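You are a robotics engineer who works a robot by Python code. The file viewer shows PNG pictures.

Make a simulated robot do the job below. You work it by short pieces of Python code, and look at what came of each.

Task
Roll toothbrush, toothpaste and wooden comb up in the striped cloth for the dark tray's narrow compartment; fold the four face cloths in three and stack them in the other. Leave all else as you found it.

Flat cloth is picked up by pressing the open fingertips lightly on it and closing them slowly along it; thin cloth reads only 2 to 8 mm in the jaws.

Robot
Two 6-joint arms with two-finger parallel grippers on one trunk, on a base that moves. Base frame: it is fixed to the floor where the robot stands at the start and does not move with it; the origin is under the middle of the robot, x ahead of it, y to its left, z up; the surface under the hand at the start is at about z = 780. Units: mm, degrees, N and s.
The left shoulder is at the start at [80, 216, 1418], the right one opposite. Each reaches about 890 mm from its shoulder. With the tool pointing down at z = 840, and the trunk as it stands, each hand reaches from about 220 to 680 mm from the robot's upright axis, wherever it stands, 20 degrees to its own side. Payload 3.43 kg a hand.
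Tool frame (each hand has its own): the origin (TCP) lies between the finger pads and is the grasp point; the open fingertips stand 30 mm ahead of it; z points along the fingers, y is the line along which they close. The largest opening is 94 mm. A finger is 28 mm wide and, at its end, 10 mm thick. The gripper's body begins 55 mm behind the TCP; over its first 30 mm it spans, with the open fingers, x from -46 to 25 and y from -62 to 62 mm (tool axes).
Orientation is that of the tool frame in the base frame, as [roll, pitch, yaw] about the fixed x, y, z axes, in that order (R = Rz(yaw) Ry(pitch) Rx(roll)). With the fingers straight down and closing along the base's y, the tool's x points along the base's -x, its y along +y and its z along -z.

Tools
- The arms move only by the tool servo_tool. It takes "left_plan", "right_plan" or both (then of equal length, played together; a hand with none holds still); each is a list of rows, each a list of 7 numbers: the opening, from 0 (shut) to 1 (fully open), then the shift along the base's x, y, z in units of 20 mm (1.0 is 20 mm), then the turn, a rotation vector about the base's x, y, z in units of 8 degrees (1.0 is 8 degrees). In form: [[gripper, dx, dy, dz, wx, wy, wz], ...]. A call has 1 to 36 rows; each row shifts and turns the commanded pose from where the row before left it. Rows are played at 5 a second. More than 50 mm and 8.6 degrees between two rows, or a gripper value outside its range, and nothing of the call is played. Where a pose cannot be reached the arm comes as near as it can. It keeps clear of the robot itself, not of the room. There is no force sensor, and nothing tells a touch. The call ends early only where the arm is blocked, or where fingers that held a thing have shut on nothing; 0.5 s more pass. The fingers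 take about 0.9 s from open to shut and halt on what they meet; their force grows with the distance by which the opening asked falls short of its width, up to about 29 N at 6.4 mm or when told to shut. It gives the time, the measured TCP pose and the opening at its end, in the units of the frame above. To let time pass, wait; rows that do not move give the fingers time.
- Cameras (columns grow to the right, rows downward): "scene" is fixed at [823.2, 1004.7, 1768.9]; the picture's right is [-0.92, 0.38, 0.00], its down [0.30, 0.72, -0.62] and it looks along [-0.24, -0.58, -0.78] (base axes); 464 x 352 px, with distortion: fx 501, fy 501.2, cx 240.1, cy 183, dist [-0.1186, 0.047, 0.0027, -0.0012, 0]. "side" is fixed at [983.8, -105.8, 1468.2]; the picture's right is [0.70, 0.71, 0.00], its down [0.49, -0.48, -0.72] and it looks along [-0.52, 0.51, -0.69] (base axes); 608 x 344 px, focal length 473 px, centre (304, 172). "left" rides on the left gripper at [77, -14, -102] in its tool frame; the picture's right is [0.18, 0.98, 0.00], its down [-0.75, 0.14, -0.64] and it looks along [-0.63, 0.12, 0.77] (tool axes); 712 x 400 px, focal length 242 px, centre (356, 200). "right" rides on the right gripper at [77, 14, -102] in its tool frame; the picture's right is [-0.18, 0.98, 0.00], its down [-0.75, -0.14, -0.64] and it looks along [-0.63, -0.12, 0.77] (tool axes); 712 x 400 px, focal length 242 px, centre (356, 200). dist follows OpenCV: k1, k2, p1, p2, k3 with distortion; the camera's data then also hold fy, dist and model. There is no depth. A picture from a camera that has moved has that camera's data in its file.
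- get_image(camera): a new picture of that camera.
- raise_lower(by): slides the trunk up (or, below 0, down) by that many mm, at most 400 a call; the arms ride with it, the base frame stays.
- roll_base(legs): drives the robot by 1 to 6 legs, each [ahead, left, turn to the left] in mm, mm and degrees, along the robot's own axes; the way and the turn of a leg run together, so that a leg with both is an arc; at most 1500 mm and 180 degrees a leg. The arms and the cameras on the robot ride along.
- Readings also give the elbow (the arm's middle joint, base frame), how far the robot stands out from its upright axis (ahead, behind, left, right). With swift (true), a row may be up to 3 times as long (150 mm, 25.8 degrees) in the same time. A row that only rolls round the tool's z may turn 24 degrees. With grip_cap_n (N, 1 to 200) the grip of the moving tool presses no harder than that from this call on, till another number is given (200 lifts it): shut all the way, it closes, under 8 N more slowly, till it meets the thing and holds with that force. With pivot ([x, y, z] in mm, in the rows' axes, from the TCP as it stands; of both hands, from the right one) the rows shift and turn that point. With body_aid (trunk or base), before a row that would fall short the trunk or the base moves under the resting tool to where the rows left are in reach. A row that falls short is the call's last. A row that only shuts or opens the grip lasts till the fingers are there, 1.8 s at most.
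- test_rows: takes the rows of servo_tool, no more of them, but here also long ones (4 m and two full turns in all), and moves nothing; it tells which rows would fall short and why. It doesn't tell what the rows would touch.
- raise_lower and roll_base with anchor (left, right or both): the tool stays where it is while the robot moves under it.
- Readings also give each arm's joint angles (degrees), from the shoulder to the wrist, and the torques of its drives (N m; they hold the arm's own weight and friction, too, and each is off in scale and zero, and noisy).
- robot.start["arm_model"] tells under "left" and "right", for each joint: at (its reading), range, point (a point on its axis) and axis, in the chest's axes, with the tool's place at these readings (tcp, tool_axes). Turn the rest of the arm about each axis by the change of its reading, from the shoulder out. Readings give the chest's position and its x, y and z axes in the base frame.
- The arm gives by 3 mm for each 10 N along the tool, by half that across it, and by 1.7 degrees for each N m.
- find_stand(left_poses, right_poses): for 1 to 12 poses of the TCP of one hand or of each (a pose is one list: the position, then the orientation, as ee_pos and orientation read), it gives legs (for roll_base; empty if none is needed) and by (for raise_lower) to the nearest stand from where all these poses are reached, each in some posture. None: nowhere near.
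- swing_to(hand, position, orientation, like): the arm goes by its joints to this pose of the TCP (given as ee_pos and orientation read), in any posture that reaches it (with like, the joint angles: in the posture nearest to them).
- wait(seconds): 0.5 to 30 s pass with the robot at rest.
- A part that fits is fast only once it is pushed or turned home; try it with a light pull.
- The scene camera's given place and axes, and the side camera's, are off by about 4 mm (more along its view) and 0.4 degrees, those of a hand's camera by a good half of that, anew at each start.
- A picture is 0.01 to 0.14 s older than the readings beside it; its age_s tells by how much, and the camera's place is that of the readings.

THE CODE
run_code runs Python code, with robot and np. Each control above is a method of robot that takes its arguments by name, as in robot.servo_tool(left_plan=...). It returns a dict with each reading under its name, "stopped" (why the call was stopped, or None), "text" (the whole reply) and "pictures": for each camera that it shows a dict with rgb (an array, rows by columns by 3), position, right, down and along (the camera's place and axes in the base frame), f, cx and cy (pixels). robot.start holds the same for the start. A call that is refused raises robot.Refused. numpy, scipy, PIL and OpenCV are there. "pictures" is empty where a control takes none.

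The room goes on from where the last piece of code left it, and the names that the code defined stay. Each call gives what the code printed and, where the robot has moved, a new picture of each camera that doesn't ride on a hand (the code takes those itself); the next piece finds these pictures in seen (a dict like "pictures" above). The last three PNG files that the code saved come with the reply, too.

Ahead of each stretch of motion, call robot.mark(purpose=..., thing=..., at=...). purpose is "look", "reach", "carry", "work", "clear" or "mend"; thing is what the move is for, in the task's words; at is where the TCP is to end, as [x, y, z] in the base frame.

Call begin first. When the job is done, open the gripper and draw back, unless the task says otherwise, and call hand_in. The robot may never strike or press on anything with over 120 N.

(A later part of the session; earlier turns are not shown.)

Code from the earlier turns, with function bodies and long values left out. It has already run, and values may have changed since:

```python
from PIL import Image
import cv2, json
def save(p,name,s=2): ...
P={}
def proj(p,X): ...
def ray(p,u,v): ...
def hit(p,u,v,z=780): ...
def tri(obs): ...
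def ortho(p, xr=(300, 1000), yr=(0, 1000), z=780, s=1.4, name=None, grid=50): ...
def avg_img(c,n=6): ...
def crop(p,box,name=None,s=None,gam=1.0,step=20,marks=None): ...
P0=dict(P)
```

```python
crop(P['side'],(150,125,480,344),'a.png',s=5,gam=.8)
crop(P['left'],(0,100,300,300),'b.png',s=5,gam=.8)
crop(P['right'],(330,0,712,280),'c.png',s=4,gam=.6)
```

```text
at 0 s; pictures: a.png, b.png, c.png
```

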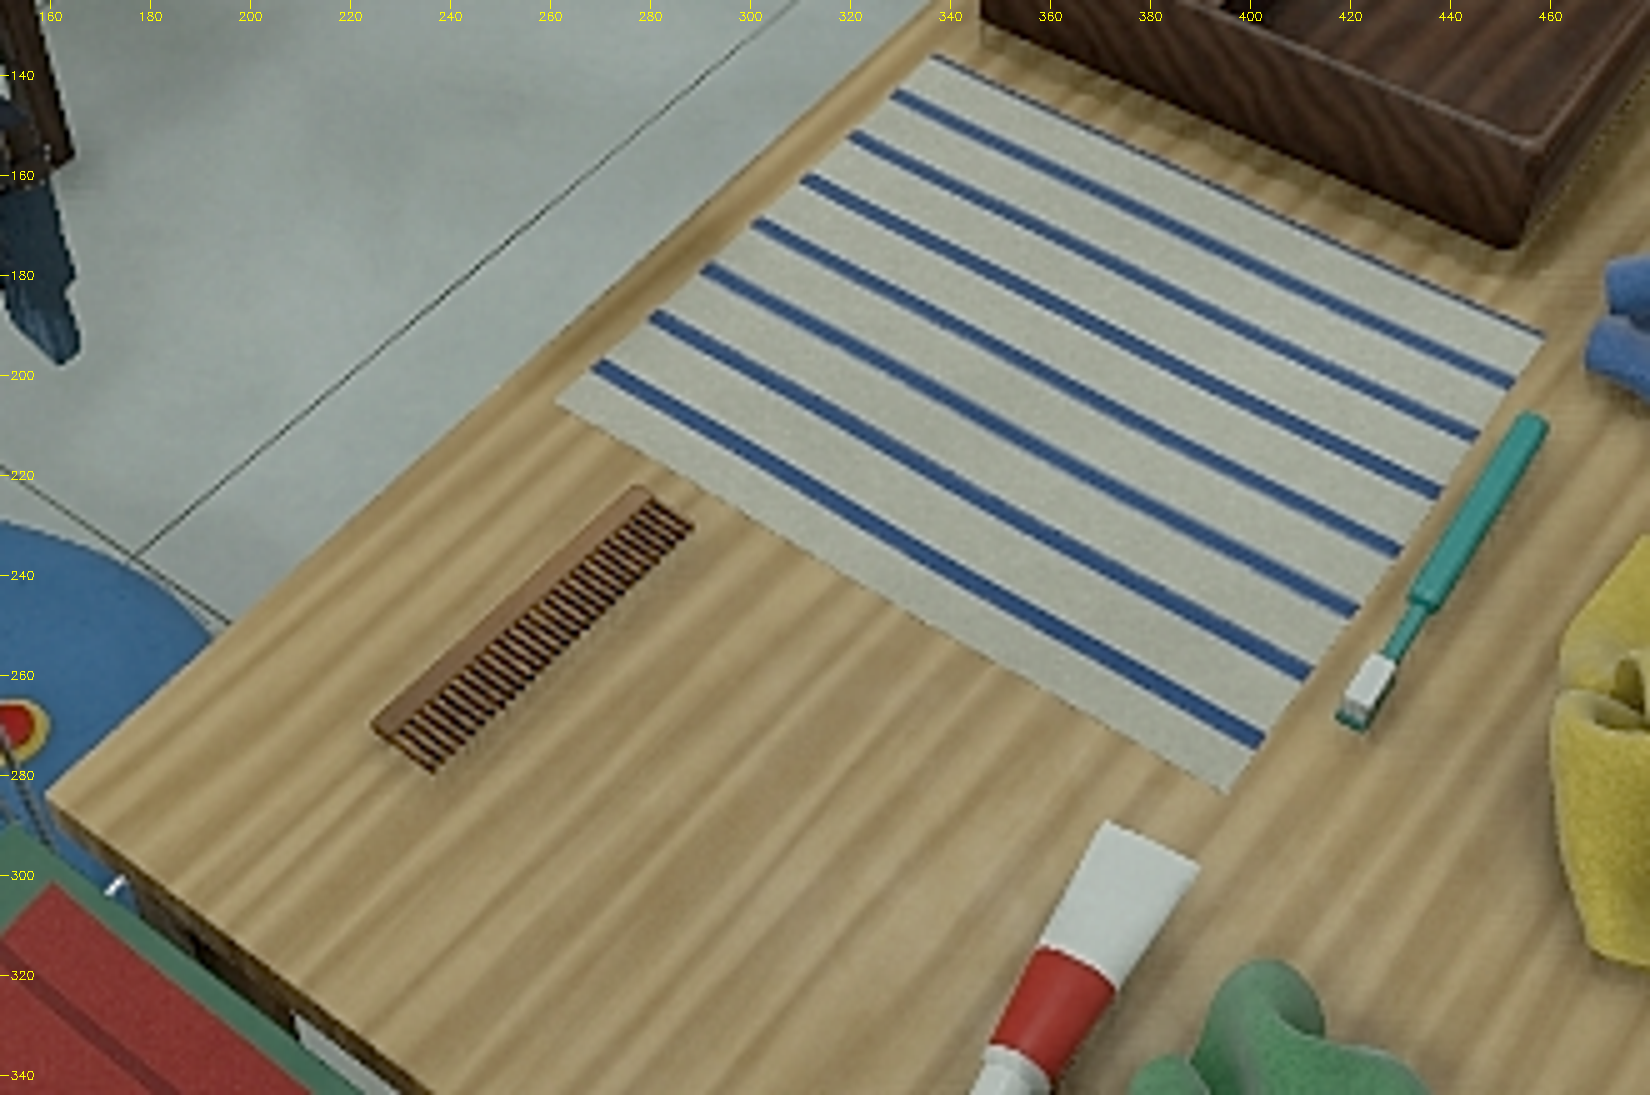

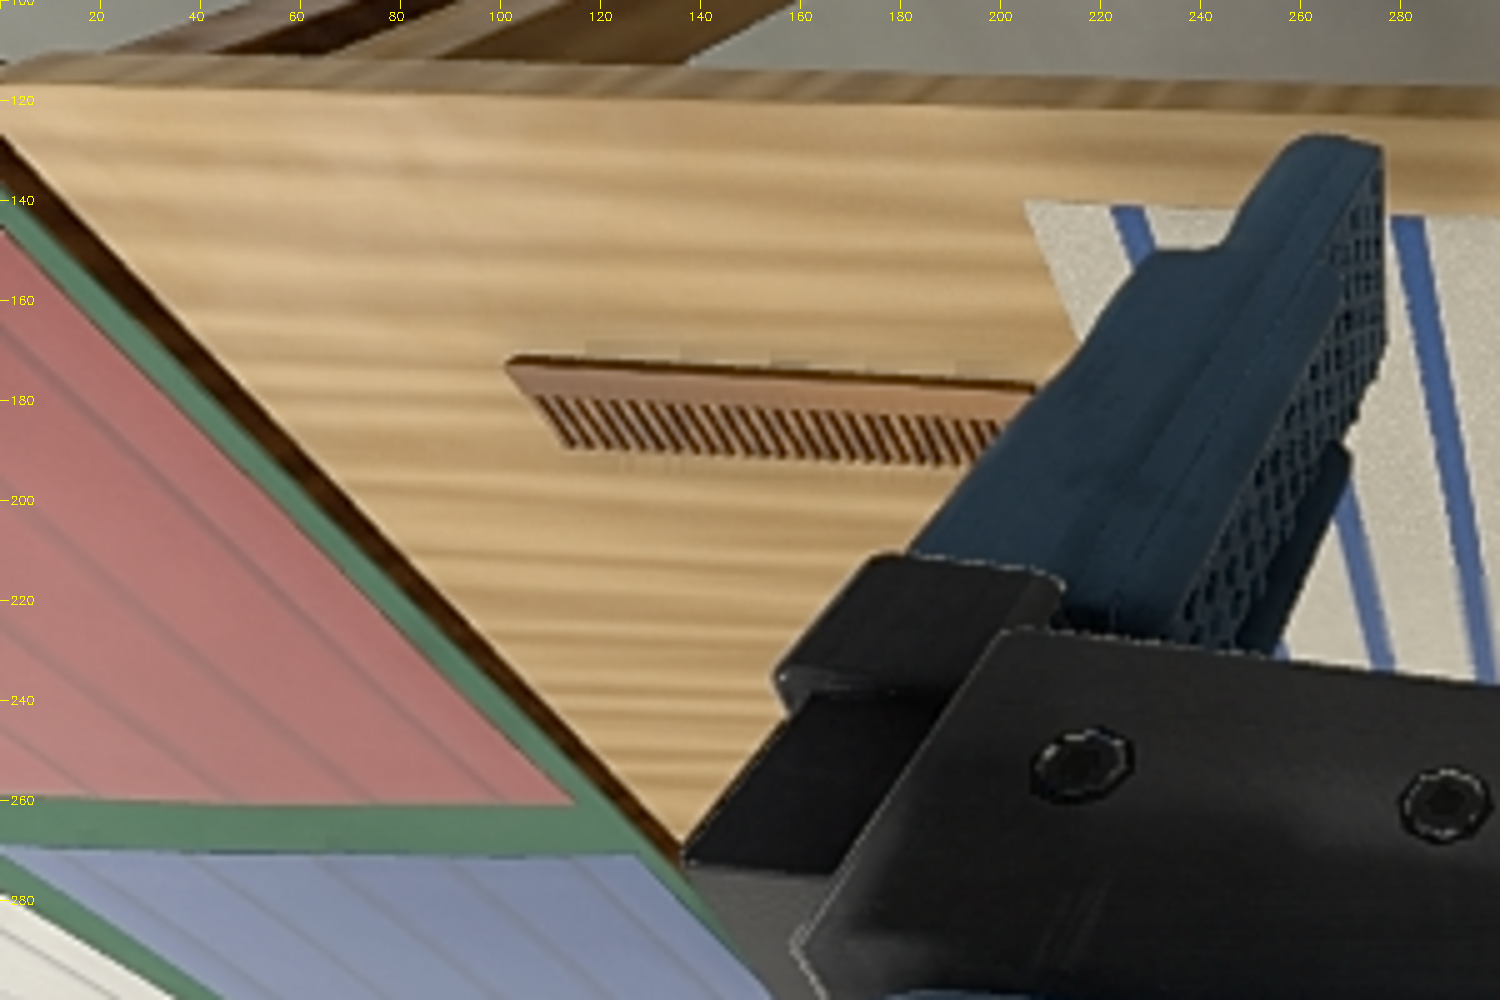

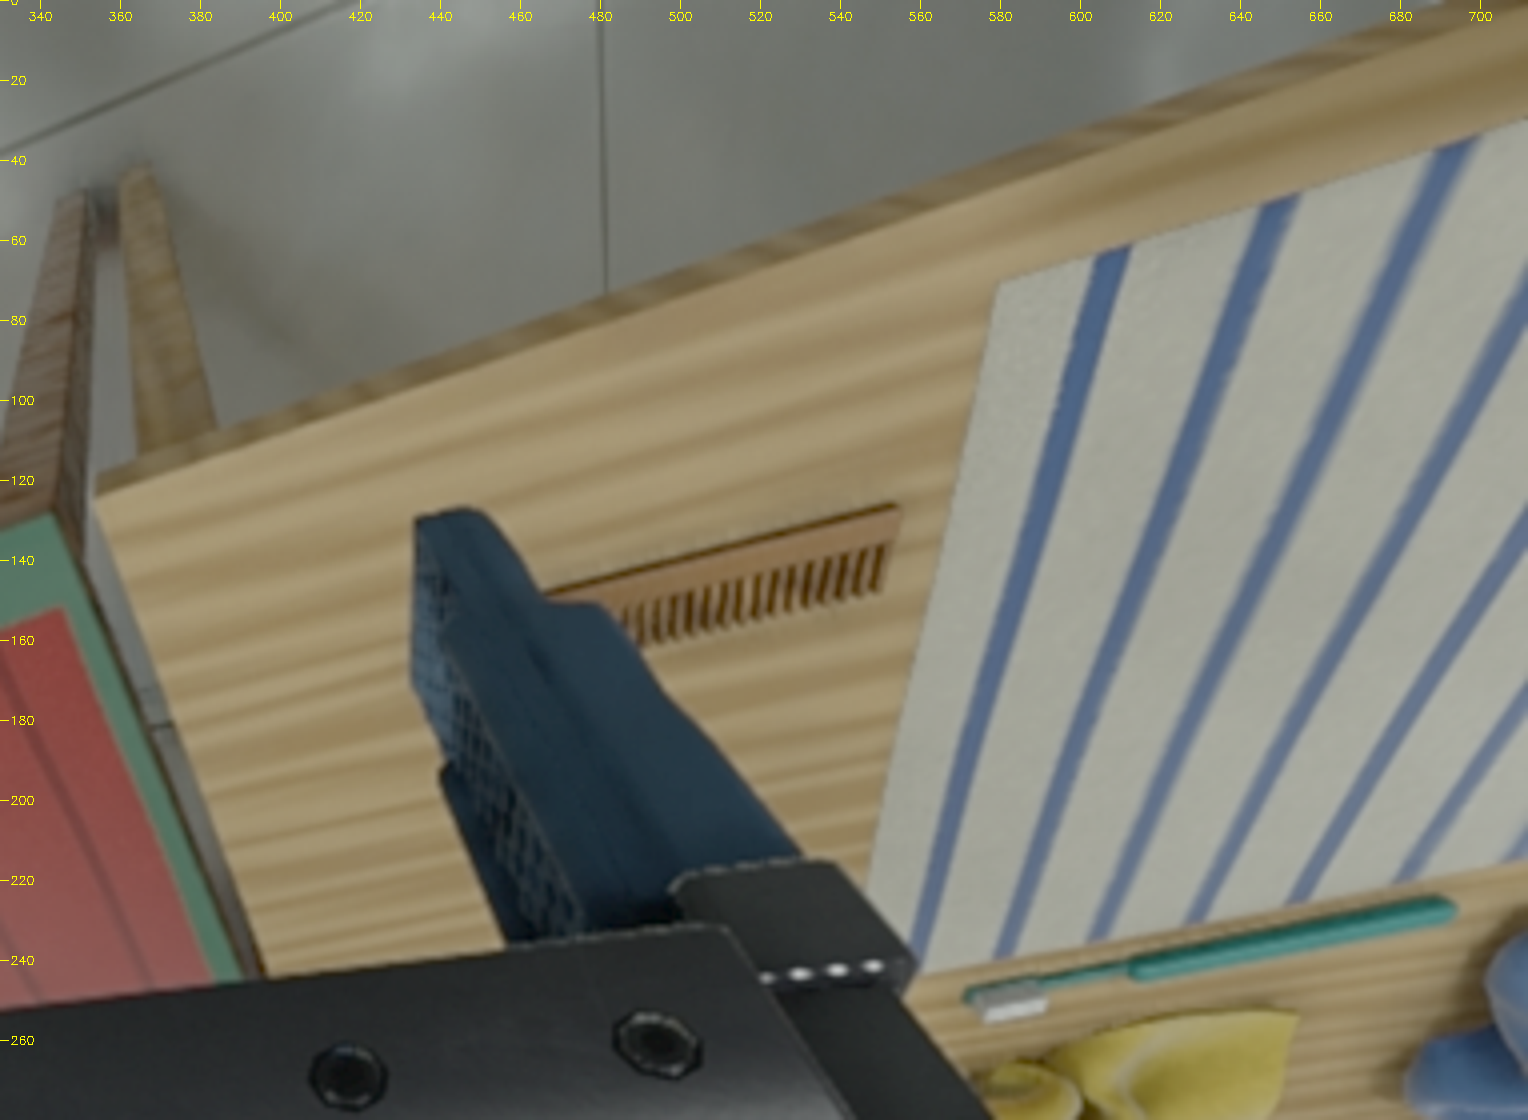

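```python
from scipy.optimize import least_squares
from scipy.spatial.transform import Rotation as Rot
F={
'NR':dict(side=(261,205.4),scene=(254.6,181),left=(205,140),right=(579.75,70.5)),
'NL':dict(side=(336.6,135.8),scene=(317.4,260.4),left=(418,145.2)),
'FR':dict(side=(395.2,284),scene=(146.2,231)),
'FL':dict(side=(459.2,192),scene=(200.2,324.6)),
'n1':dict(side=(268.8,198.2),scene=(259.8,187.6),left=(225.4,141.2),right=(608.75,62.25)),
'n2':dict(side=(280.6,188),scene=(267,197.4),right=(650.5,49.25)),
'n3':dict(side=(290.6,178.6),scene=(274.6,207.2),left=(281.4,143.2),right=(694.75,35.25)),
'f2':dict(side=(412,260.2),scene=(157.6,249.8),right=(580.75,239.25)),
'f3':dict(side=(421.4,247.6),scene=(164,261.4),right=(604.25,235.25)),
'f4':dict(side=(429.8,235.6),scene=(170.6,273.4),right=(628.25,230.5)),
'f5':dict(side=(437.6,223.8),scene=(177.4,285.8),right=(653.75,225.75)),
'f6':dict(side=(445.2,212.4),scene=(185,298.4),right=(680.75,220.5)),
'TC':dict(side=(159.2,284),scene=(216,121.3),right=(353.75,124.5)),
'R1':dict(side=(160.6,301.6),scene=(203,119.3),right=(345.75,151.75)),
'R2':dict(scene=(121.4,152.6),left=(115.4,261)),
'DL':dict(side=(451.5,66.8),left=(661.6,232.2)),
}
for k,o in F.items(): print(k,tri([(P0[c],*uv) for c,uv in o.items()]))
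cams=['side','scene','left','right']
def adj(p,d):
    q=dict(p); R=np.stack([p['right'],p['down'],p['along']],1)
    q['position']=p['position']+R@d[:3]; R2=R@Rot.from_rotvec(np.radians(d[3:6])).as_matrix()
    q['right'],q['down'],q['along']=R2.T; return q
keys=list(F); X0=np.array([tri([(P0[c],*uv) for c,uv in F[k].items()])[0] for k in keys])
def res(v):
    D=v[:24].reshape(4,6); X=v[24:-1].reshape(-1,3); zt=v[-1]; r=[]
    Q={c:adj(P0[c],D[i]) for i,c in enumerate(cams)}
    for k,x in zip(keys,X):
        for c,uv in F[k].items(): r+=list((proj(Q[c],x)-uv)/0.4)
        if k[0] in 'NFnf': r.append((x[2]-zt-1.5)/0.5)
        if k=='TC': r.append((x[2]-zt)/0.5)
    for i in range(4):
        s=1 if i<2 else .55
        r+=list(D[i]/(np.array([2.5,2.5,5,.25,.25,.25])*s))
    return np.array(r)
S=least_squares(res,np.r_[np.zeros(24),X0.ravel(),780])
D=S.x[:24].reshape(4,6); print(np.round(D,2),S.x[-1],S.cost)
CAL={c:D[i] for i,c in enumerate(cams)}
XF=dict(zip(keys,S.x[24:-1].reshape(-1,3)))
for k in keys: print(k,np.round(XF[k],1))
print(np.sqrt(np.diag(np.linalg.inv(S.jac.T@S.jac)))[-1])
```

```text
NR (array([482.57584385, 274.78850775, 780.20324548]), array([5.1, 5.1, 1.6, 2.1]))
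NL (array([440.23995585, 540.46548551, 777.12800435]), array([6.3, 5.1, 2.5]))
FR (array([776.94856359, 318.94066018, 777.62759948]), array([4.8, 4.8]))
FL (array([735.32927262, 585.69479335, 776.20316454]), array([6.1, 6.1]))
n1 (array([479.17205044, 299.51423647, 780.68125576]), array([6. , 5.2, 1.3, 2.9]))
n2 (array([474.31390586, 335.5021825 , 779.91795747]), array([5.9, 4.5, 3. ]))
n3 (array([469.31976731, 368.89623857, 780.71334697]), array([6.4, 5.6, 1.3, 3.2]))
f2 (array([768.63633755, 379.08292807, 782.31146022]), array([5.6, 4.5, 3.2]))
f3 (array([764.08498999, 413.76934994, 782.52216272]), array([5.7, 4.5, 3.4]))
f4 (array([759.02061435, 448.15270576, 782.05042888]), array([6.1, 4.8, 3.5]))
f5 (array([753.70328348, 482.7084072 , 782.1438809 ]), array([6.9, 5.5, 3.6]))
f6 (array([747.74635521, 517.54529324, 782.32225747]), array([7.1, 5.6, 3.7]))
TC (array([496.93265161,  33.57650673, 777.98339166]), array([4.1, 4.2, 2.5]))
R1 (array([529.52121056,  16.46326623, 781.92021058]), array([3.5, 3.7, 2. ]))
R2 (array([775.815136  ,  55.90740787, 783.23522982]), array([1.6, 1.6]))
DL (array([487.7915054 , 913.27179268, 825.01375054]), array([1.4, 1.4]))
[[ 0.27  0.03 -6.6   0.    0.28  0.02]
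 [-0.23 -1.66  1.95  0.23  0.01 -0.35]
 [-0.02  0.5  -1.34 -0.02 -0.03  0.03]
 [ 0.59 -1.08  2.17  0.05 -0.06 -0.13]] 780.9055733759722 11.098801151828601
NR [482.8 273.1 782.2]
NL [441.2 539.2 782.2]
FR [778.7 318.  782.4]
FL [737.3 584.4 782.4]
n1 [479.6 298.2 782.5]
n2 [474.9 333.4 782.4]
n3 [469.6 367.6 782.5]
f2 [769.  378.3 782.4]
f3 [764.5 413.  782.5]
f4 [759.4 447.2 782.4]
f5 [754.  481.8 782.4]
f6 [748.  516.7 782.5]
TC [497.3  32.8 781. ]
R1 [529.7  15.9 783.9]
R2 [774.7  54.5 786. ]
DL [491.3 924.  822.6]
1.704986648719422
at 0 s; pictures: none, as the robot has not moved
```

```python
TH=np.radians(8.8); O=np.array([497.3,32.8,780.5])
RT=np.array([[np.cos(TH),-np.sin(TH),0],[np.sin(TH),np.cos(TH),0],[0,0,1]])
def W(t): return np.asarray(t,float)@RT.T+O      # table->base
def T(w): return (np.asarray(w,float)-O)@RT       # base->table
def tcam(p,c):
    q=adj(p,CAL[c]); q['position']=T(q['position'])
    for k in ['right','down','along']: q[k]=q[k]@RT
    return q
def shot(c,n=3): return tcam(avg_img(c,n),c)
def ortho(p,xr=(-50,650),yr=(-50,1000),z=0,s=1.5,name=None,grid=50,gam=0.8):
    H=int((xr[1]-xr[0])*s);Wd=int((yr[1]-yr[0])*s)
    xs=xr[1]-(np.arange(H)+.5)/s; ys=yr[1]-(np.arange(Wd)+.5)/s
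    X=np.stack([*np.meshgrid(xs,ys,indexing='ij'),np.full((H,Wd),z)],-1)
    uv=proj(p,X).astype(np.float32)
    im=cv2.remap(p['rgb'],uv[...,0]-0.5,uv[...,1]-0.5,cv2.INTER_CUBIC)
    im=(255*(im/255.)**gam).astype(np.uint8)
    if grid:
        ov=im.copy()
        gx=range(int(np.ceil(xr[0]/grid))*grid,int(xr[1])+1,grid); gy=range(int(np.ceil(yr[0]/grid))*grid,int(yr[1])+1,grid)
        for x in gx: r=int((xr[1]-x)*s); cv2.line(ov,(0,r),(Wd,r),(255,255,255),1)
        for y in gy: c=int((yr[1]-y)*s); cv2.line(ov,(c,0),(c,H),(255,255,255),1)
        im=cv2.addWeighted(im,.75,ov,.25,0)
        for x in gx: r=int((xr[1]-x)*s); cv2.putText(im,str(x),(2,r+4),0,.45,(255,255,0),1)
        for y in gy: c=int((yr[1]-y)*s); cv2.putText(im,str(y),(c-14,12),0,.45,(255,255,0),1)
    if name: Image.fromarray(im).save(name)
    return im
C0={c:tcam(P0[c],c) for c in P0}
def H(p,u,v,z=0): return np.round(hit(p,u,v,z),1)
def TR(*o): 
    X,r=tri(o); return np.round(X,1),r
s_,c_,l_,r_=C0['side'],C0['scene'],C0['left'],C0['right']
print('tray top near right',TR((s_,347.8,107.5),(c_,328.5,260),(l_,458.5,172)))
print('tray top far right',TR((s_,458,153.5),(c_,223,320.5)))
print('tray top far left',TR((s_,513.6,81),(l_,600.5,295.5)))
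print('tray floor far left/div',TR((s_,448.5,79),), H(s_,448.5,79,6),H(s_,414.5,66.6,6),H(s_,499,96.5,6),H(l_,640.5,213,6),H(l_,577.5,271,6))
print('div',T(XF['DL']),H(c_,289.2,287,42))
print('bottom',H(s_,346.3,129),H(s_,452,174.6),H(l_,698,153),H(l_,445,148))
print('paste tail',TR((s_,371.2,289),(c_,150.8,216)),TR((s_,389.6,298.4),(c_,138.6,222.2)))
print('brush end',TR((s_,456.4,208.5),(c_,181,307),(r_,693.5,227.5)),'bristle',TR((s_,423,261),(c_,147.8,251.5),(r_,583.5,253)))
print('comb',TR((s_,277.6,222),(c_,232.2,184.4),(r_,555.5,127.5)),TR((s_,224,269.2),(c_,208,148),(l_,101,173)))
ortho(s_,name='a.png',s=1.6);ortho(c_,name='b.png',s=1.6);ortho(l_,name='c.png',s=1.6)
```

```text
tray top near right (array([ 25.3, 544.3,  59.4]), array([2.5, 2.1, 1.9]))
tray top far right (array([288. , 547.5,  60.4]), array([0.4, 0.4]))
tray top far left (array([286.8, 887.6,  56. ]), array([0.1, 0.1]))
tray floor far left/div (array([ 517.2, -395.2,  805.1]), array([0.])) [131.  880.2   6. ] [ 30.1 882.3   6. ] [267.3 881.2   6. ] [125.8 879.3   6. ] [284.  878.2   6. ]
div [130.4331019  881.58910407  42.11539189] [129.3 546.8  42. ]
bottom [ 25.3 545.5   0. ] [288.  549.3   0. ] [ 23.2 879.8   0. ] [ 25.6 545.2   0. ]
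paste tail (array([294.5, 205.5,   2.6]), array([0.3, 0.3])) (array([327.8, 207.8,   3.4]), array([0.1, 0.1]))
brush end (array([337.6, 456.3,   8.7]), array([1.4, 1.8, 0.7])) bristle (array([342.4, 300. ,  15.3]), array([1.7, 1.5, 0.4]))
comb (array([ 78.8, 223.5,   6.3]), array([0.5, 0.7, 0.8])) (array([72. , 84.8,  8.1]), array([0.4, 0.2, 0.3]))
at 0 s; pictures: a.png, b.png, c.png
```

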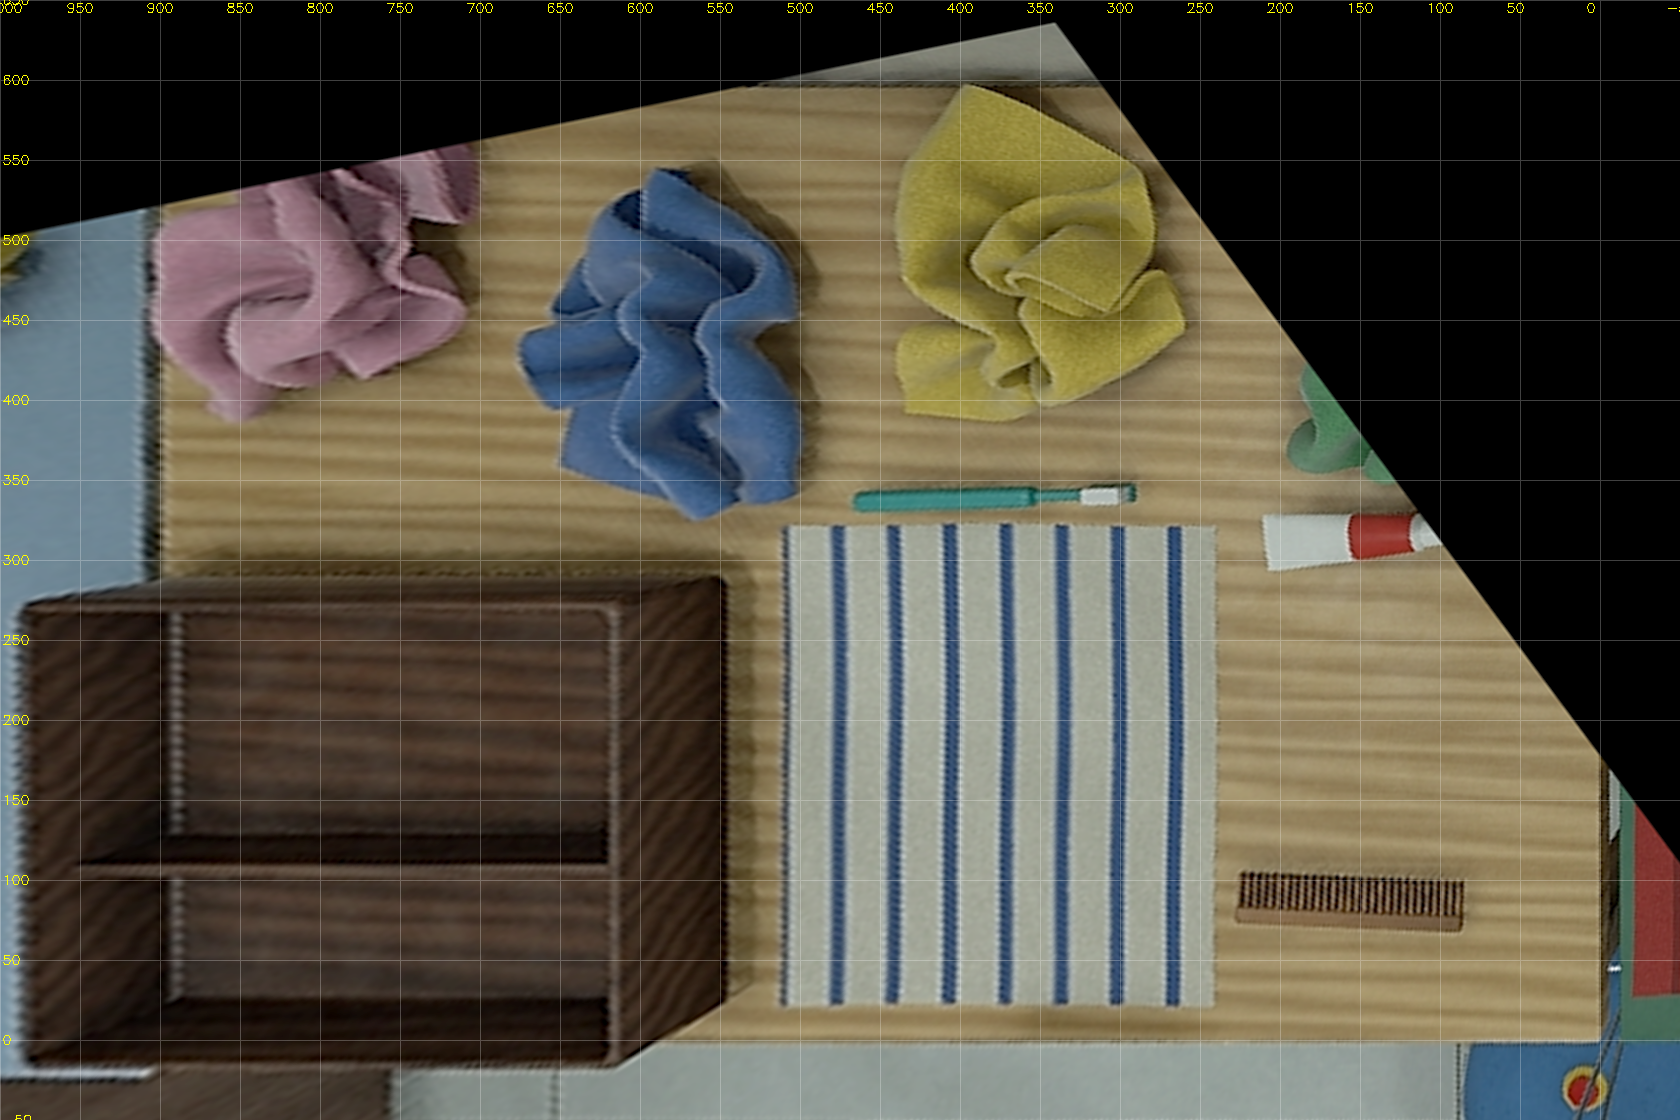

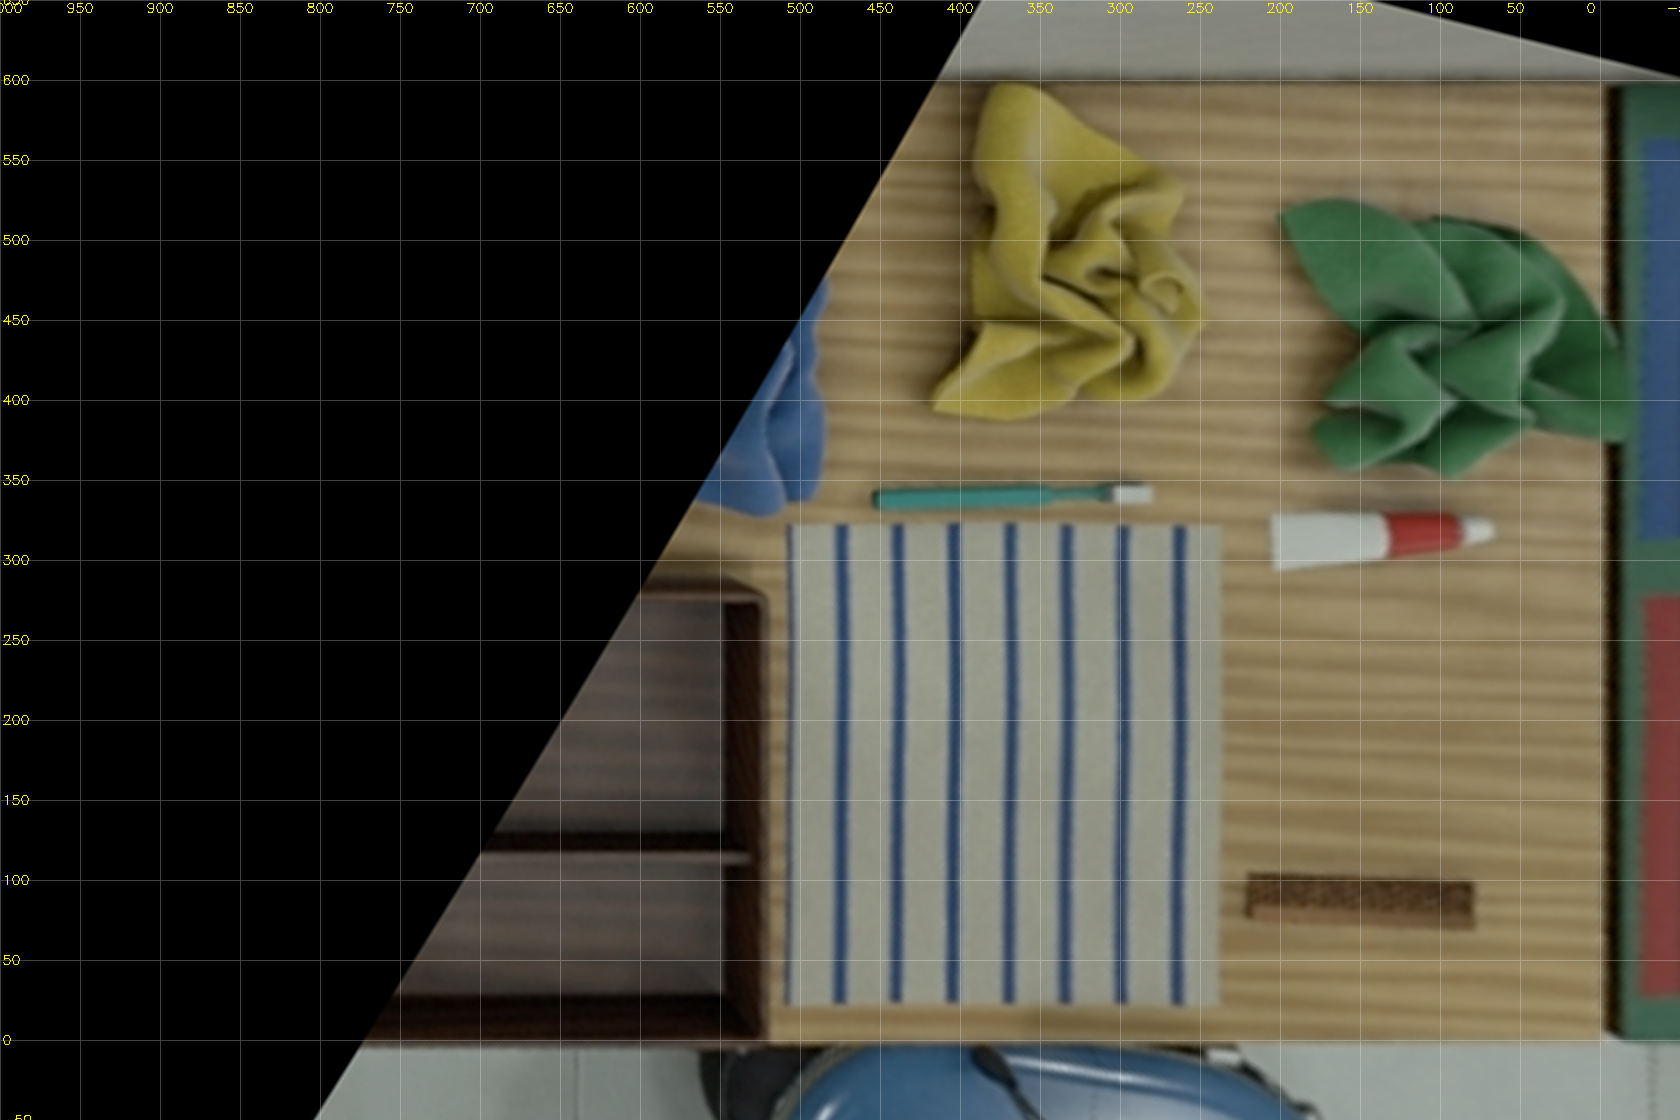

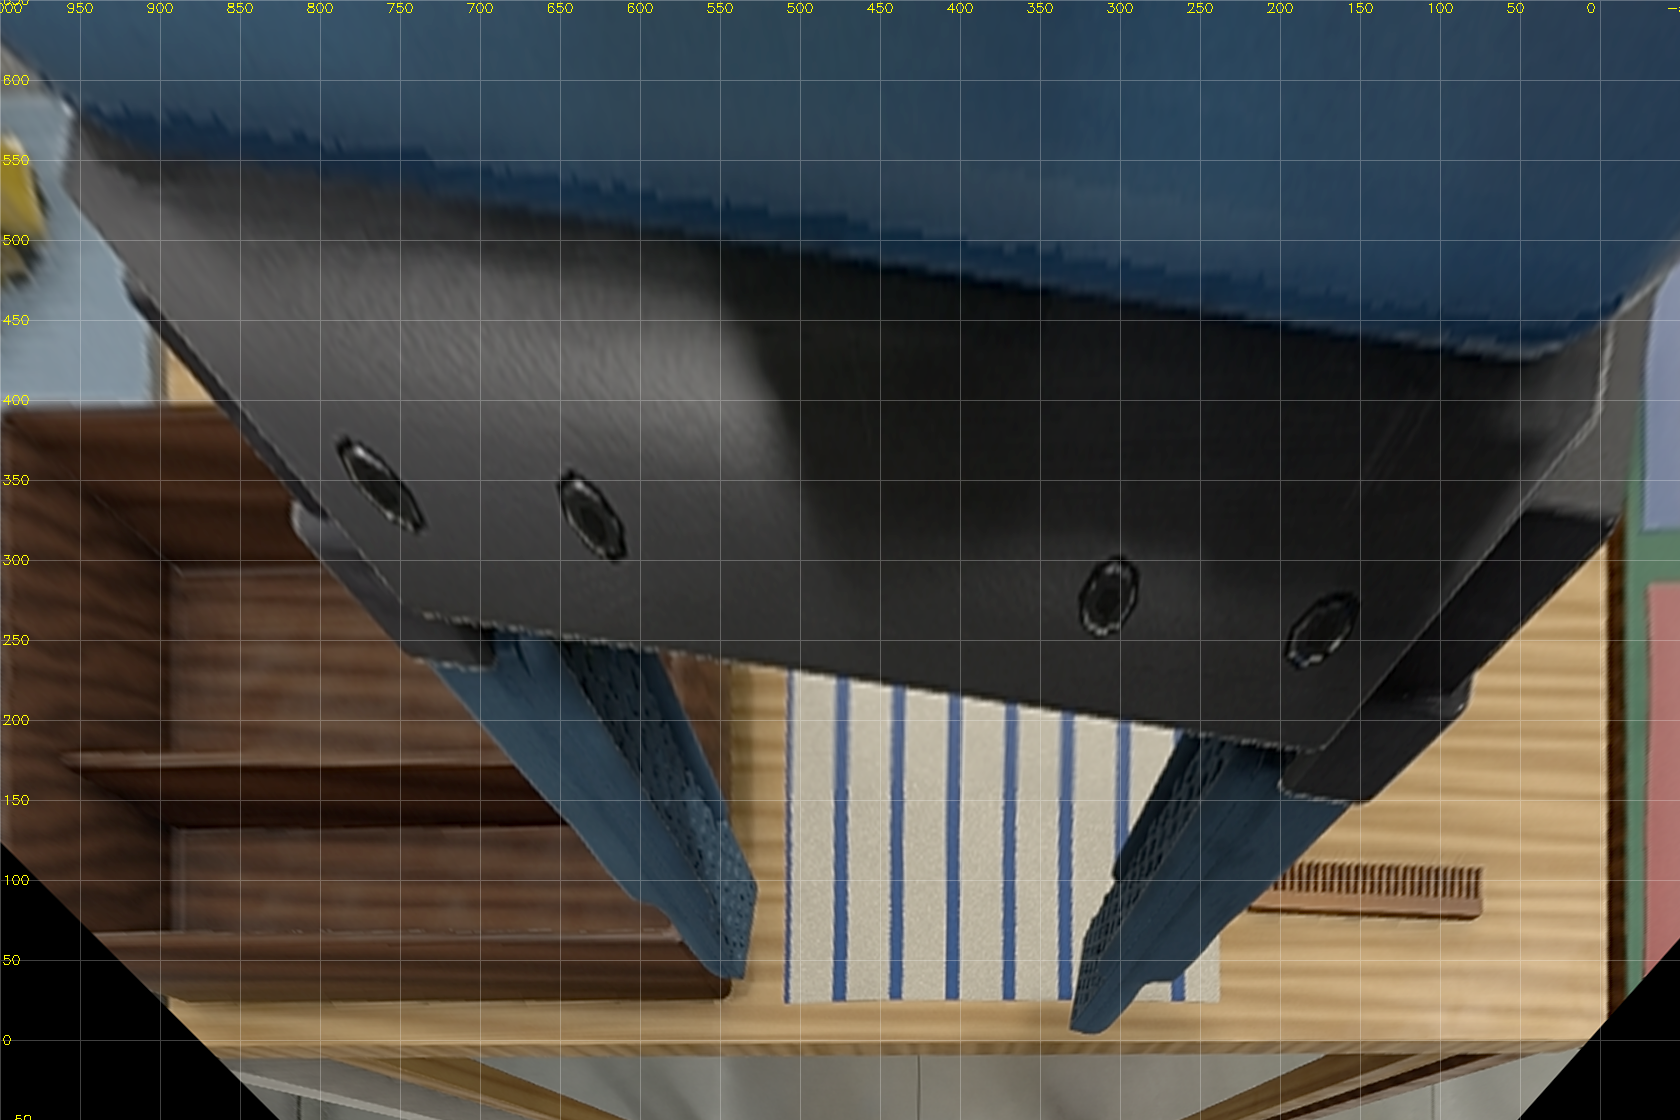

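```python
sb,cb=adj(P0['side'],CAL['side']),adj(P0['scene'],CAL['scene'])
print('estop',TR((sb,151.7,271.5),(cb,336.3,211)))
print('anchor A',TR((sb,117,226),(cb,392,197)))
print('anchor B',TR((sb,24,259),(cb,284.6,158)), TR((sb,24,259),(cb,392,197)))
for uv in [(284.6,159),(298,216),(392,197)]: print(uv,H(cb,*uv,200))
for uv in [(117,227),(24,261)]: print(uv,H(sb,*uv,200))
crop(P0['side'],(0,0,260,344),'a.png',s=4,gam=.6)
crop(P0['scene'],(190,0,464,290),'b.png',s=4,gam=.6)
```

```text
estop (array([ 86. , 144.4, 277.3]), array([0.7, 0.7]))
anchor A (array([-152.6,  160.7,  268.5]), array([1.9, 1.9]))
anchor B (array([170.9, -61.5, 536.3]), array([106.1, 106.1])) (array([-437.2,  -74.7,  -36.7]), array([84., 84.]))
(284.6, 159) [ 118.5 -218.5  200. ]
(298, 216) [195.6  64.8 200. ]
(392, 197) [-194.8  123.5  200. ]
(117, 227) [-216.1  173.5  200. ]
(24, 261) [-297.6 -112.9  200. ]
at 0 s; pictures: a.png, b.png
```

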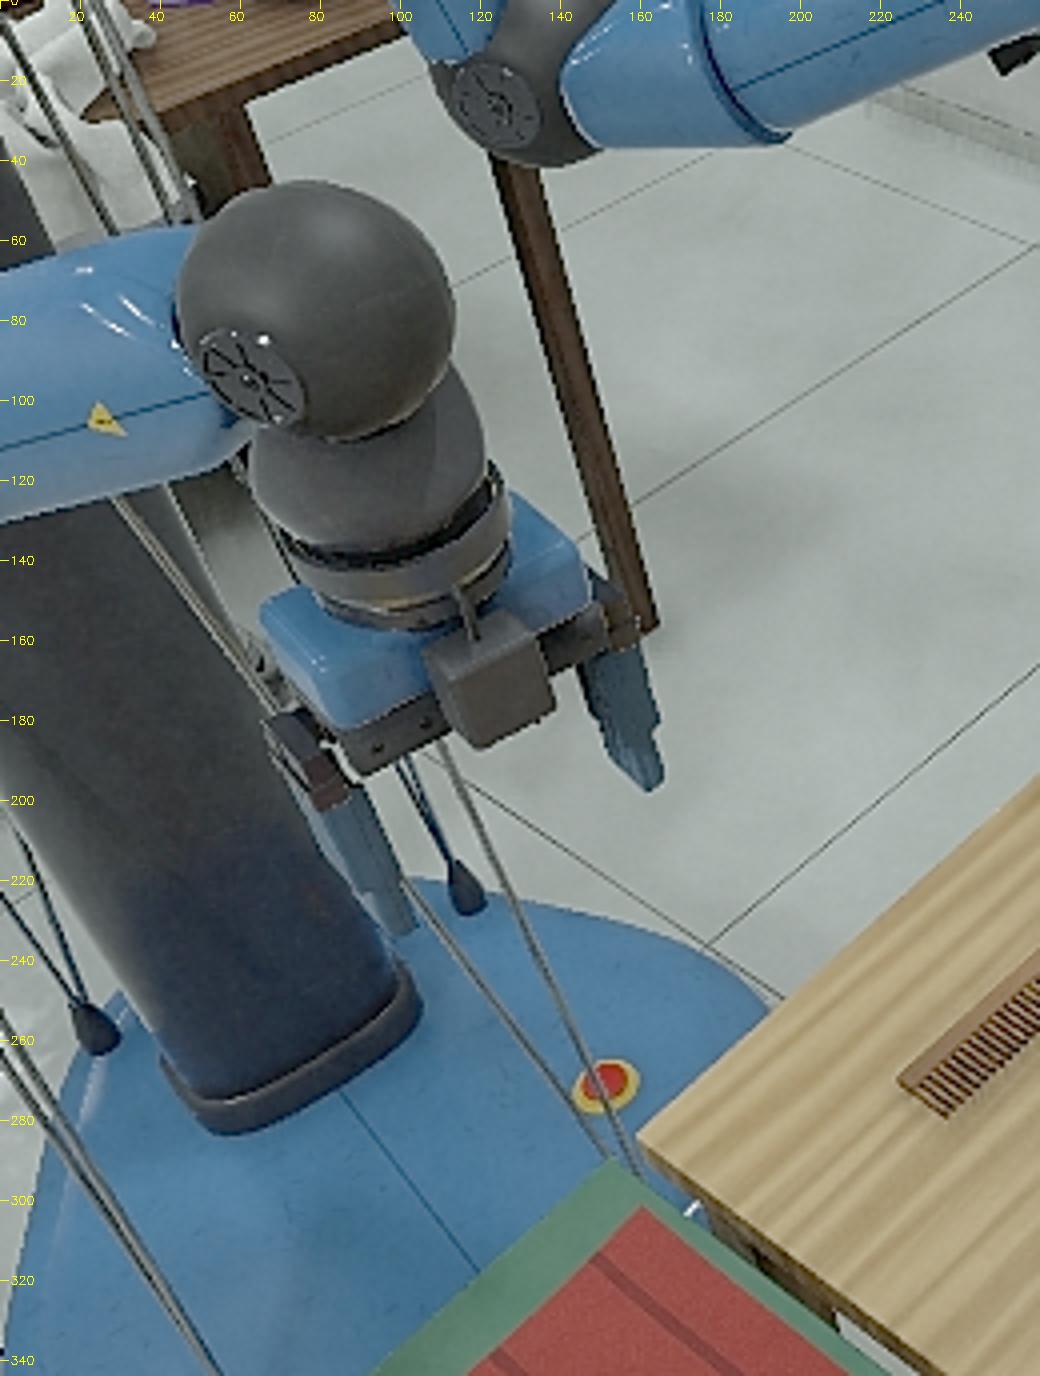

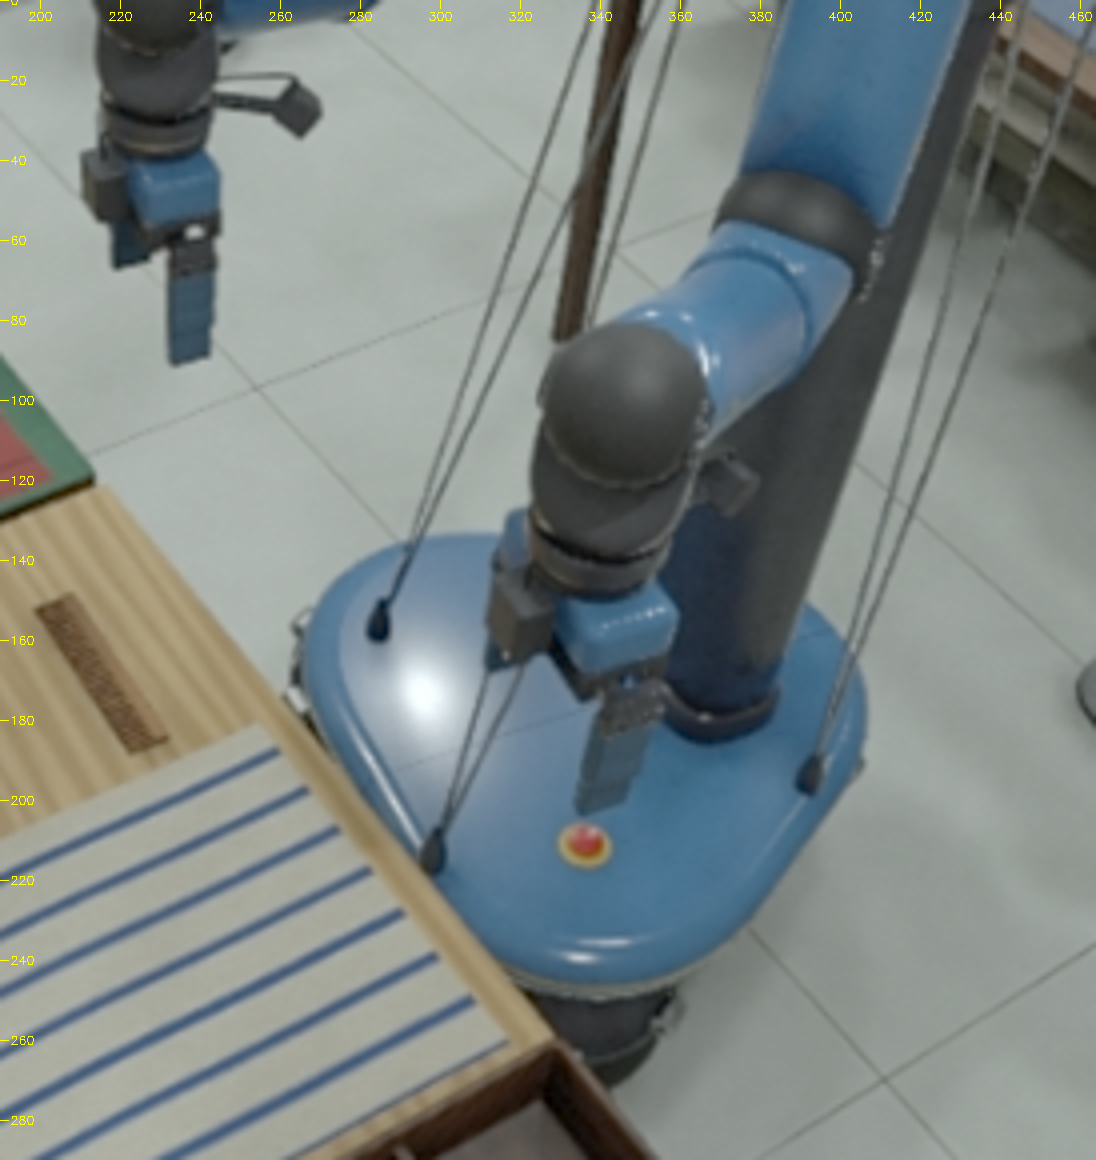

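```python
AM=robot.start['arm_model']
def fk(h,q):
    m=AM[h]; R=np.eye(3); t=np.zeros(3); pts=[]
    for i in range(7):
        p=np.array(m['point'][i]); pts.append(R@p+t)
        ax=np.array(m['axis'][i])
        if i==2: continue
        Ri=Rot.from_rotvec(ax/np.linalg.norm(ax)*np.radians(q[i]-m['at'][i])).as_matrix()
        t=R@(p-Ri@p)+t; R=R@Ri
    return R@np.array(m['tcp'])+t, R@np.array(m['tool_axes']).T, pts
R0=np.diag([-1.,1,-1])
def rv(x,y,z): return Rot.from_rotvec(np.radians([x,y,z])).as_matrix()
def ori(yaw=0,out=0,side=0):
    # out>0: fingers point away from robot (+a); side>0: fingers point to +b
    return rv(0,-out,0)@rv(side,0,0)@rv(0,0,yaw)@R0
IDX=[0,1,3,4,5,6]
def ik(h,p,R,stand,q0=None):
    # stand=(a,b,heading rel. table,chest z abs)
    Rs=rv(0,0,stand[2]); c=np.array([stand[0],stand[1],stand[3]-O[2]])
    pc=Rs.T@(np.asarray(p,float)-c); Rc=Rs.T@R
    rg=np.array(AM[h]['range'])[IDX]
    if q0 is None: q0=[0,25,0,85,0,-100,0]
    def f(x):
        q=np.zeros(7);q[IDX]=x; P_,R_,_=fk(h,q)
        return np.r_[P_-pc,200*Rot.from_matrix(R_@Rc.T).as_rotvec()]
    s=least_squares(f,np.clip(np.array(q0,float)[IDX],rg[:,0]+.1,rg[:,1]-.1),bounds=(rg[:,0],rg[:,1]),max_nfev=60)
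    q=np.zeros(7);q[IDX]=s.x; pts=fk(h,q)[2]
    return q,np.linalg.norm(s.fun),Rs@pts[3]+c
def chk(lst,stand):
    print('stand',stand)
    for n,h,p,R in lst:
        q,e,el=ik(h,p,R,stand); print('  %-14s %-5s err %5.1f'%(n,h,e),np.round(q[IDX]).astype(int),'elbow',np.round(el).astype(int))
lst=[('comb','right',(88,154,31),ori(90)),('paste','right',(316,130,33),ori(90)),('brush','left',(340,390,31),ori(-90)),
('edgeL','left',(315,460,30),ori(-90)),('edgeR','right',(315,290,30),ori(90)),
('startL','left',(210,435,35),ori(-90,-30)),('startR','right',(210,313,35),ori(90,-30)),
('endL','left',(160,435,45),ori(-90,60)),('endR','right',(160,313,45),ori(90,60)),
('trayL','left',(78,776,35),ori(-90,0)),('trayR','right',(78,656,35),ori(90,0))]
for st in [(-250,400,0,1380),(-250,400,0,1330),(-230,450,0,1360)]: chk(lst,st)
print(T([0,0,0]))
```

```text
stand (-250, 400, 0, 1380)
  comb           right err   0.0 [  7 -15 111   0 -96 -97] elbow [-229  191  240]
  paste          right err   0.0 [  6  22  67   0 -89 -96] elbow [  1 165 279]
  brush          left  err   0.0 [-24  39  39   0 -78 -66] elbow [ 63 512 340]
  edgeL          left  err   0.0 [-18  27  60   0 -86 -72] elbow [ 15 556 292]
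  edgeR          right err   0.0 [-12  24  64   0 -88 -78] elbow [  6 223 283]
  startL         left  err   0.0 [ -21   29   52   11 -109  -69] elbow [ 25 543 301]
  startR         right err   0.0 [ -15   25   58    8 -112  -74] elbow [ 12 233 288]
  endL           left  err   0.0 [-50 -17  96 -60 -50 -12] elbow [-215  668  242]
  endR           right err   0.0 [-40 -22 100 -58 -41 -17] elbow [-249  118  250]
  trayL          left  err   0.0 [  33  -10  107    0  -97 -123] elbow [-191  602  236]
  trayR          right err   0.0 [-62  32  52   0 -84 -28] elbow [-67 380 310]
stand (-250, 400, 0, 1330)
  comb           right err   0.0 [   7  -15  120    0 -105  -97] elbow [-226  191  190]
  paste          right err   0.0 [  6  22  77   0 -99 -96] elbow [ -2 165 227]
  brush          left  err   0.0 [-24  36  54   0 -89 -66] elbow [ 50 518 276]
  edgeL          left  err   0.0 [-18  26  70   0 -96 -72] elbow [ 11 558 239]
  edgeR          right err   0.0 [-12  23  74   0 -97 -78] elbow [  3 222 231]
  startL         left  err  16.4 [ -20   28   60   12 -115  -67] elbow [ 20 544 247]
  startR         right err  28.3 [ -15   25   64    9 -115  -73] elbow [ 10 232 237]
  endL           left  err   0.0 [-50 -18 107 -54 -55 -21] elbow [-222  676  194]
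  endR           right err   0.0 [-40 -24 111 -51 -46 -27] elbow [-258  110  204]
  trayL          left  err   0.0 [  33   -9  115    0 -106 -123] elbow [-187  605  186]
  trayR          right err   0.0 [-62  30  64   0 -94 -28] elbow [-71 373 255]
stand (-230, 450, 0, 1360)
  comb           right err   0.0 [  19  -17  116    0  -99 -109] elbow [-215  256  222]
  paste          right err   0.0 [  13   20   74    0  -94 -103] elbow [  4 200 252]
  brush          left  err   0.0 [-29  38  44   0 -82 -61] elbow [ 71 541 318]
  edgeL          left  err   0.0 [-24  26  65   0 -90 -66] elbow [ 24 588 269]
  edgeR          right err   0.0 [ -7  18  76   0 -94 -83] elbow [ -2 252 247]
  startL         left  err   0.0 [ -26   28   57   14 -112  -61] elbow [ 32 575 278]
  startR         right err  19.7 [ -10   19   69    6 -115  -79] elbow [  0 260 249]
  endL           left  err   0.0 [-60 -13  97 -59 -61 -10] elbow [-173  705  218]
  endR           right err   0.0 [-31 -30 108 -52 -34 -26] elbow [-279  158  247]
  trayL          left  err   0.0 [  26  -16  116    0 -100 -116] elbow [-209  637  221]
  trayR          right err   0.0 [-62  20  74   0 -94 -28] elbow [-74 375 252]
[-496.46390952   43.66596547 -780.5       ]
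at 0 s; pictures: none, as the robot has not moved
```

```python
print('legs behind',H(sb,162,157,0),H(cb,332,85,0))
ST={'last':robot.start}
CMD={}
def meas(h,r=None):
    r=r or ST['last']
    R=RT.T@Rot.from_euler('xyz',r[h+'_orientation'],degrees=True).as_matrix()
    p=T(r[h+'_ee_pos']); return p+30*R[:,2],R,r[h+'_opening']
def sync(hs=('left','right'),keep_open=True):
    for h in hs:
        p,R,o=meas(h)
        CMD[h]=[p,R,CMD[h][2] if (h in CMD and keep_open) else o]
def stand():
    r=ST['last']; x,y,hd=r['robot x, y, heading']; c=T(r['chest position']); return (c[0],c[1],hd-8.8,r['chest position'][2])
def rep():
    r=ST['last']
    for h in ('left','right'):
        p,R,o=meas(h); e=np.degrees(Rot.from_matrix(R@CMD[h][1].T).as_rotvec())
        print(h,'tip',np.round(p,1),'d',np.round(p-CMD[h][0],1),'drot',np.round(e,1),'open',o,'q',np.round(np.array(r[h+'_joint angles'])[IDX]).astype(int))
    print('t',r['t'],'stopped',r['stopped'],'stand',np.round(stand(),1))
def mark(purpose,thing,tip):
    robot.mark(purpose=purpose,thing=thing,at=[float(x) for x in np.round(W(np.array(tip,float)+[0,0,30]),0)])
def drive(a,b,hd=0,**kw):
    s=stand(); dh=hd-s[2]; d=np.array([a-s[0],b-s[1],0.]); d=rv(0,0,-(s[2]+dh/2))@d
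    r=robot.roll_base(legs=[[float(d[0]),float(d[1]),float(dh)]],**kw); ST['last']=r; sync(); rep(); return r
def trunk(z,**kw):
    r=robot.raise_lower(by=float(z-stand()[3]),**kw); ST['last']=r; sync(); rep(); return r
sync()
mark('reach','toothbrush, toothpaste and comb',(210,440,150))
drive(-250,400)
trunk(1385)
```

```text
legs behind [-642.3  577.5    0. ] [-445.4 -767.6    0. ]
left tip [140.8 844.3 151.3] d [0. 0. 0.] drot [0. 0. 0.] open 94.0 q [  37    8  108    0 -115  -37]
right tip [210.1 437.4 150. ] d [0. 0. 0.] drot [0. 0. 0.] open 94.0 q [ -34   18   93    0 -111   34]
t 2.8 stopped None stand [-248.7  393.5    0.  1417.8]
left tip [141.8 846.3 117.5] d [0. 0. 0.] drot [0. 0. 0.] open 94.0 q [  37    8  108    0 -115  -37]
right tip [211.1 439.5 117.3] d [0. 0. 0.] drot [0. 0. 0.] open 94.0 q [ -34   18   93    0 -111   34]
t 3.9 stopped None stand [-2.4740e+02  3.9640e+02 -1.0000e-01  1.3852e+03]
at 4 s; pictures: scene, side
```

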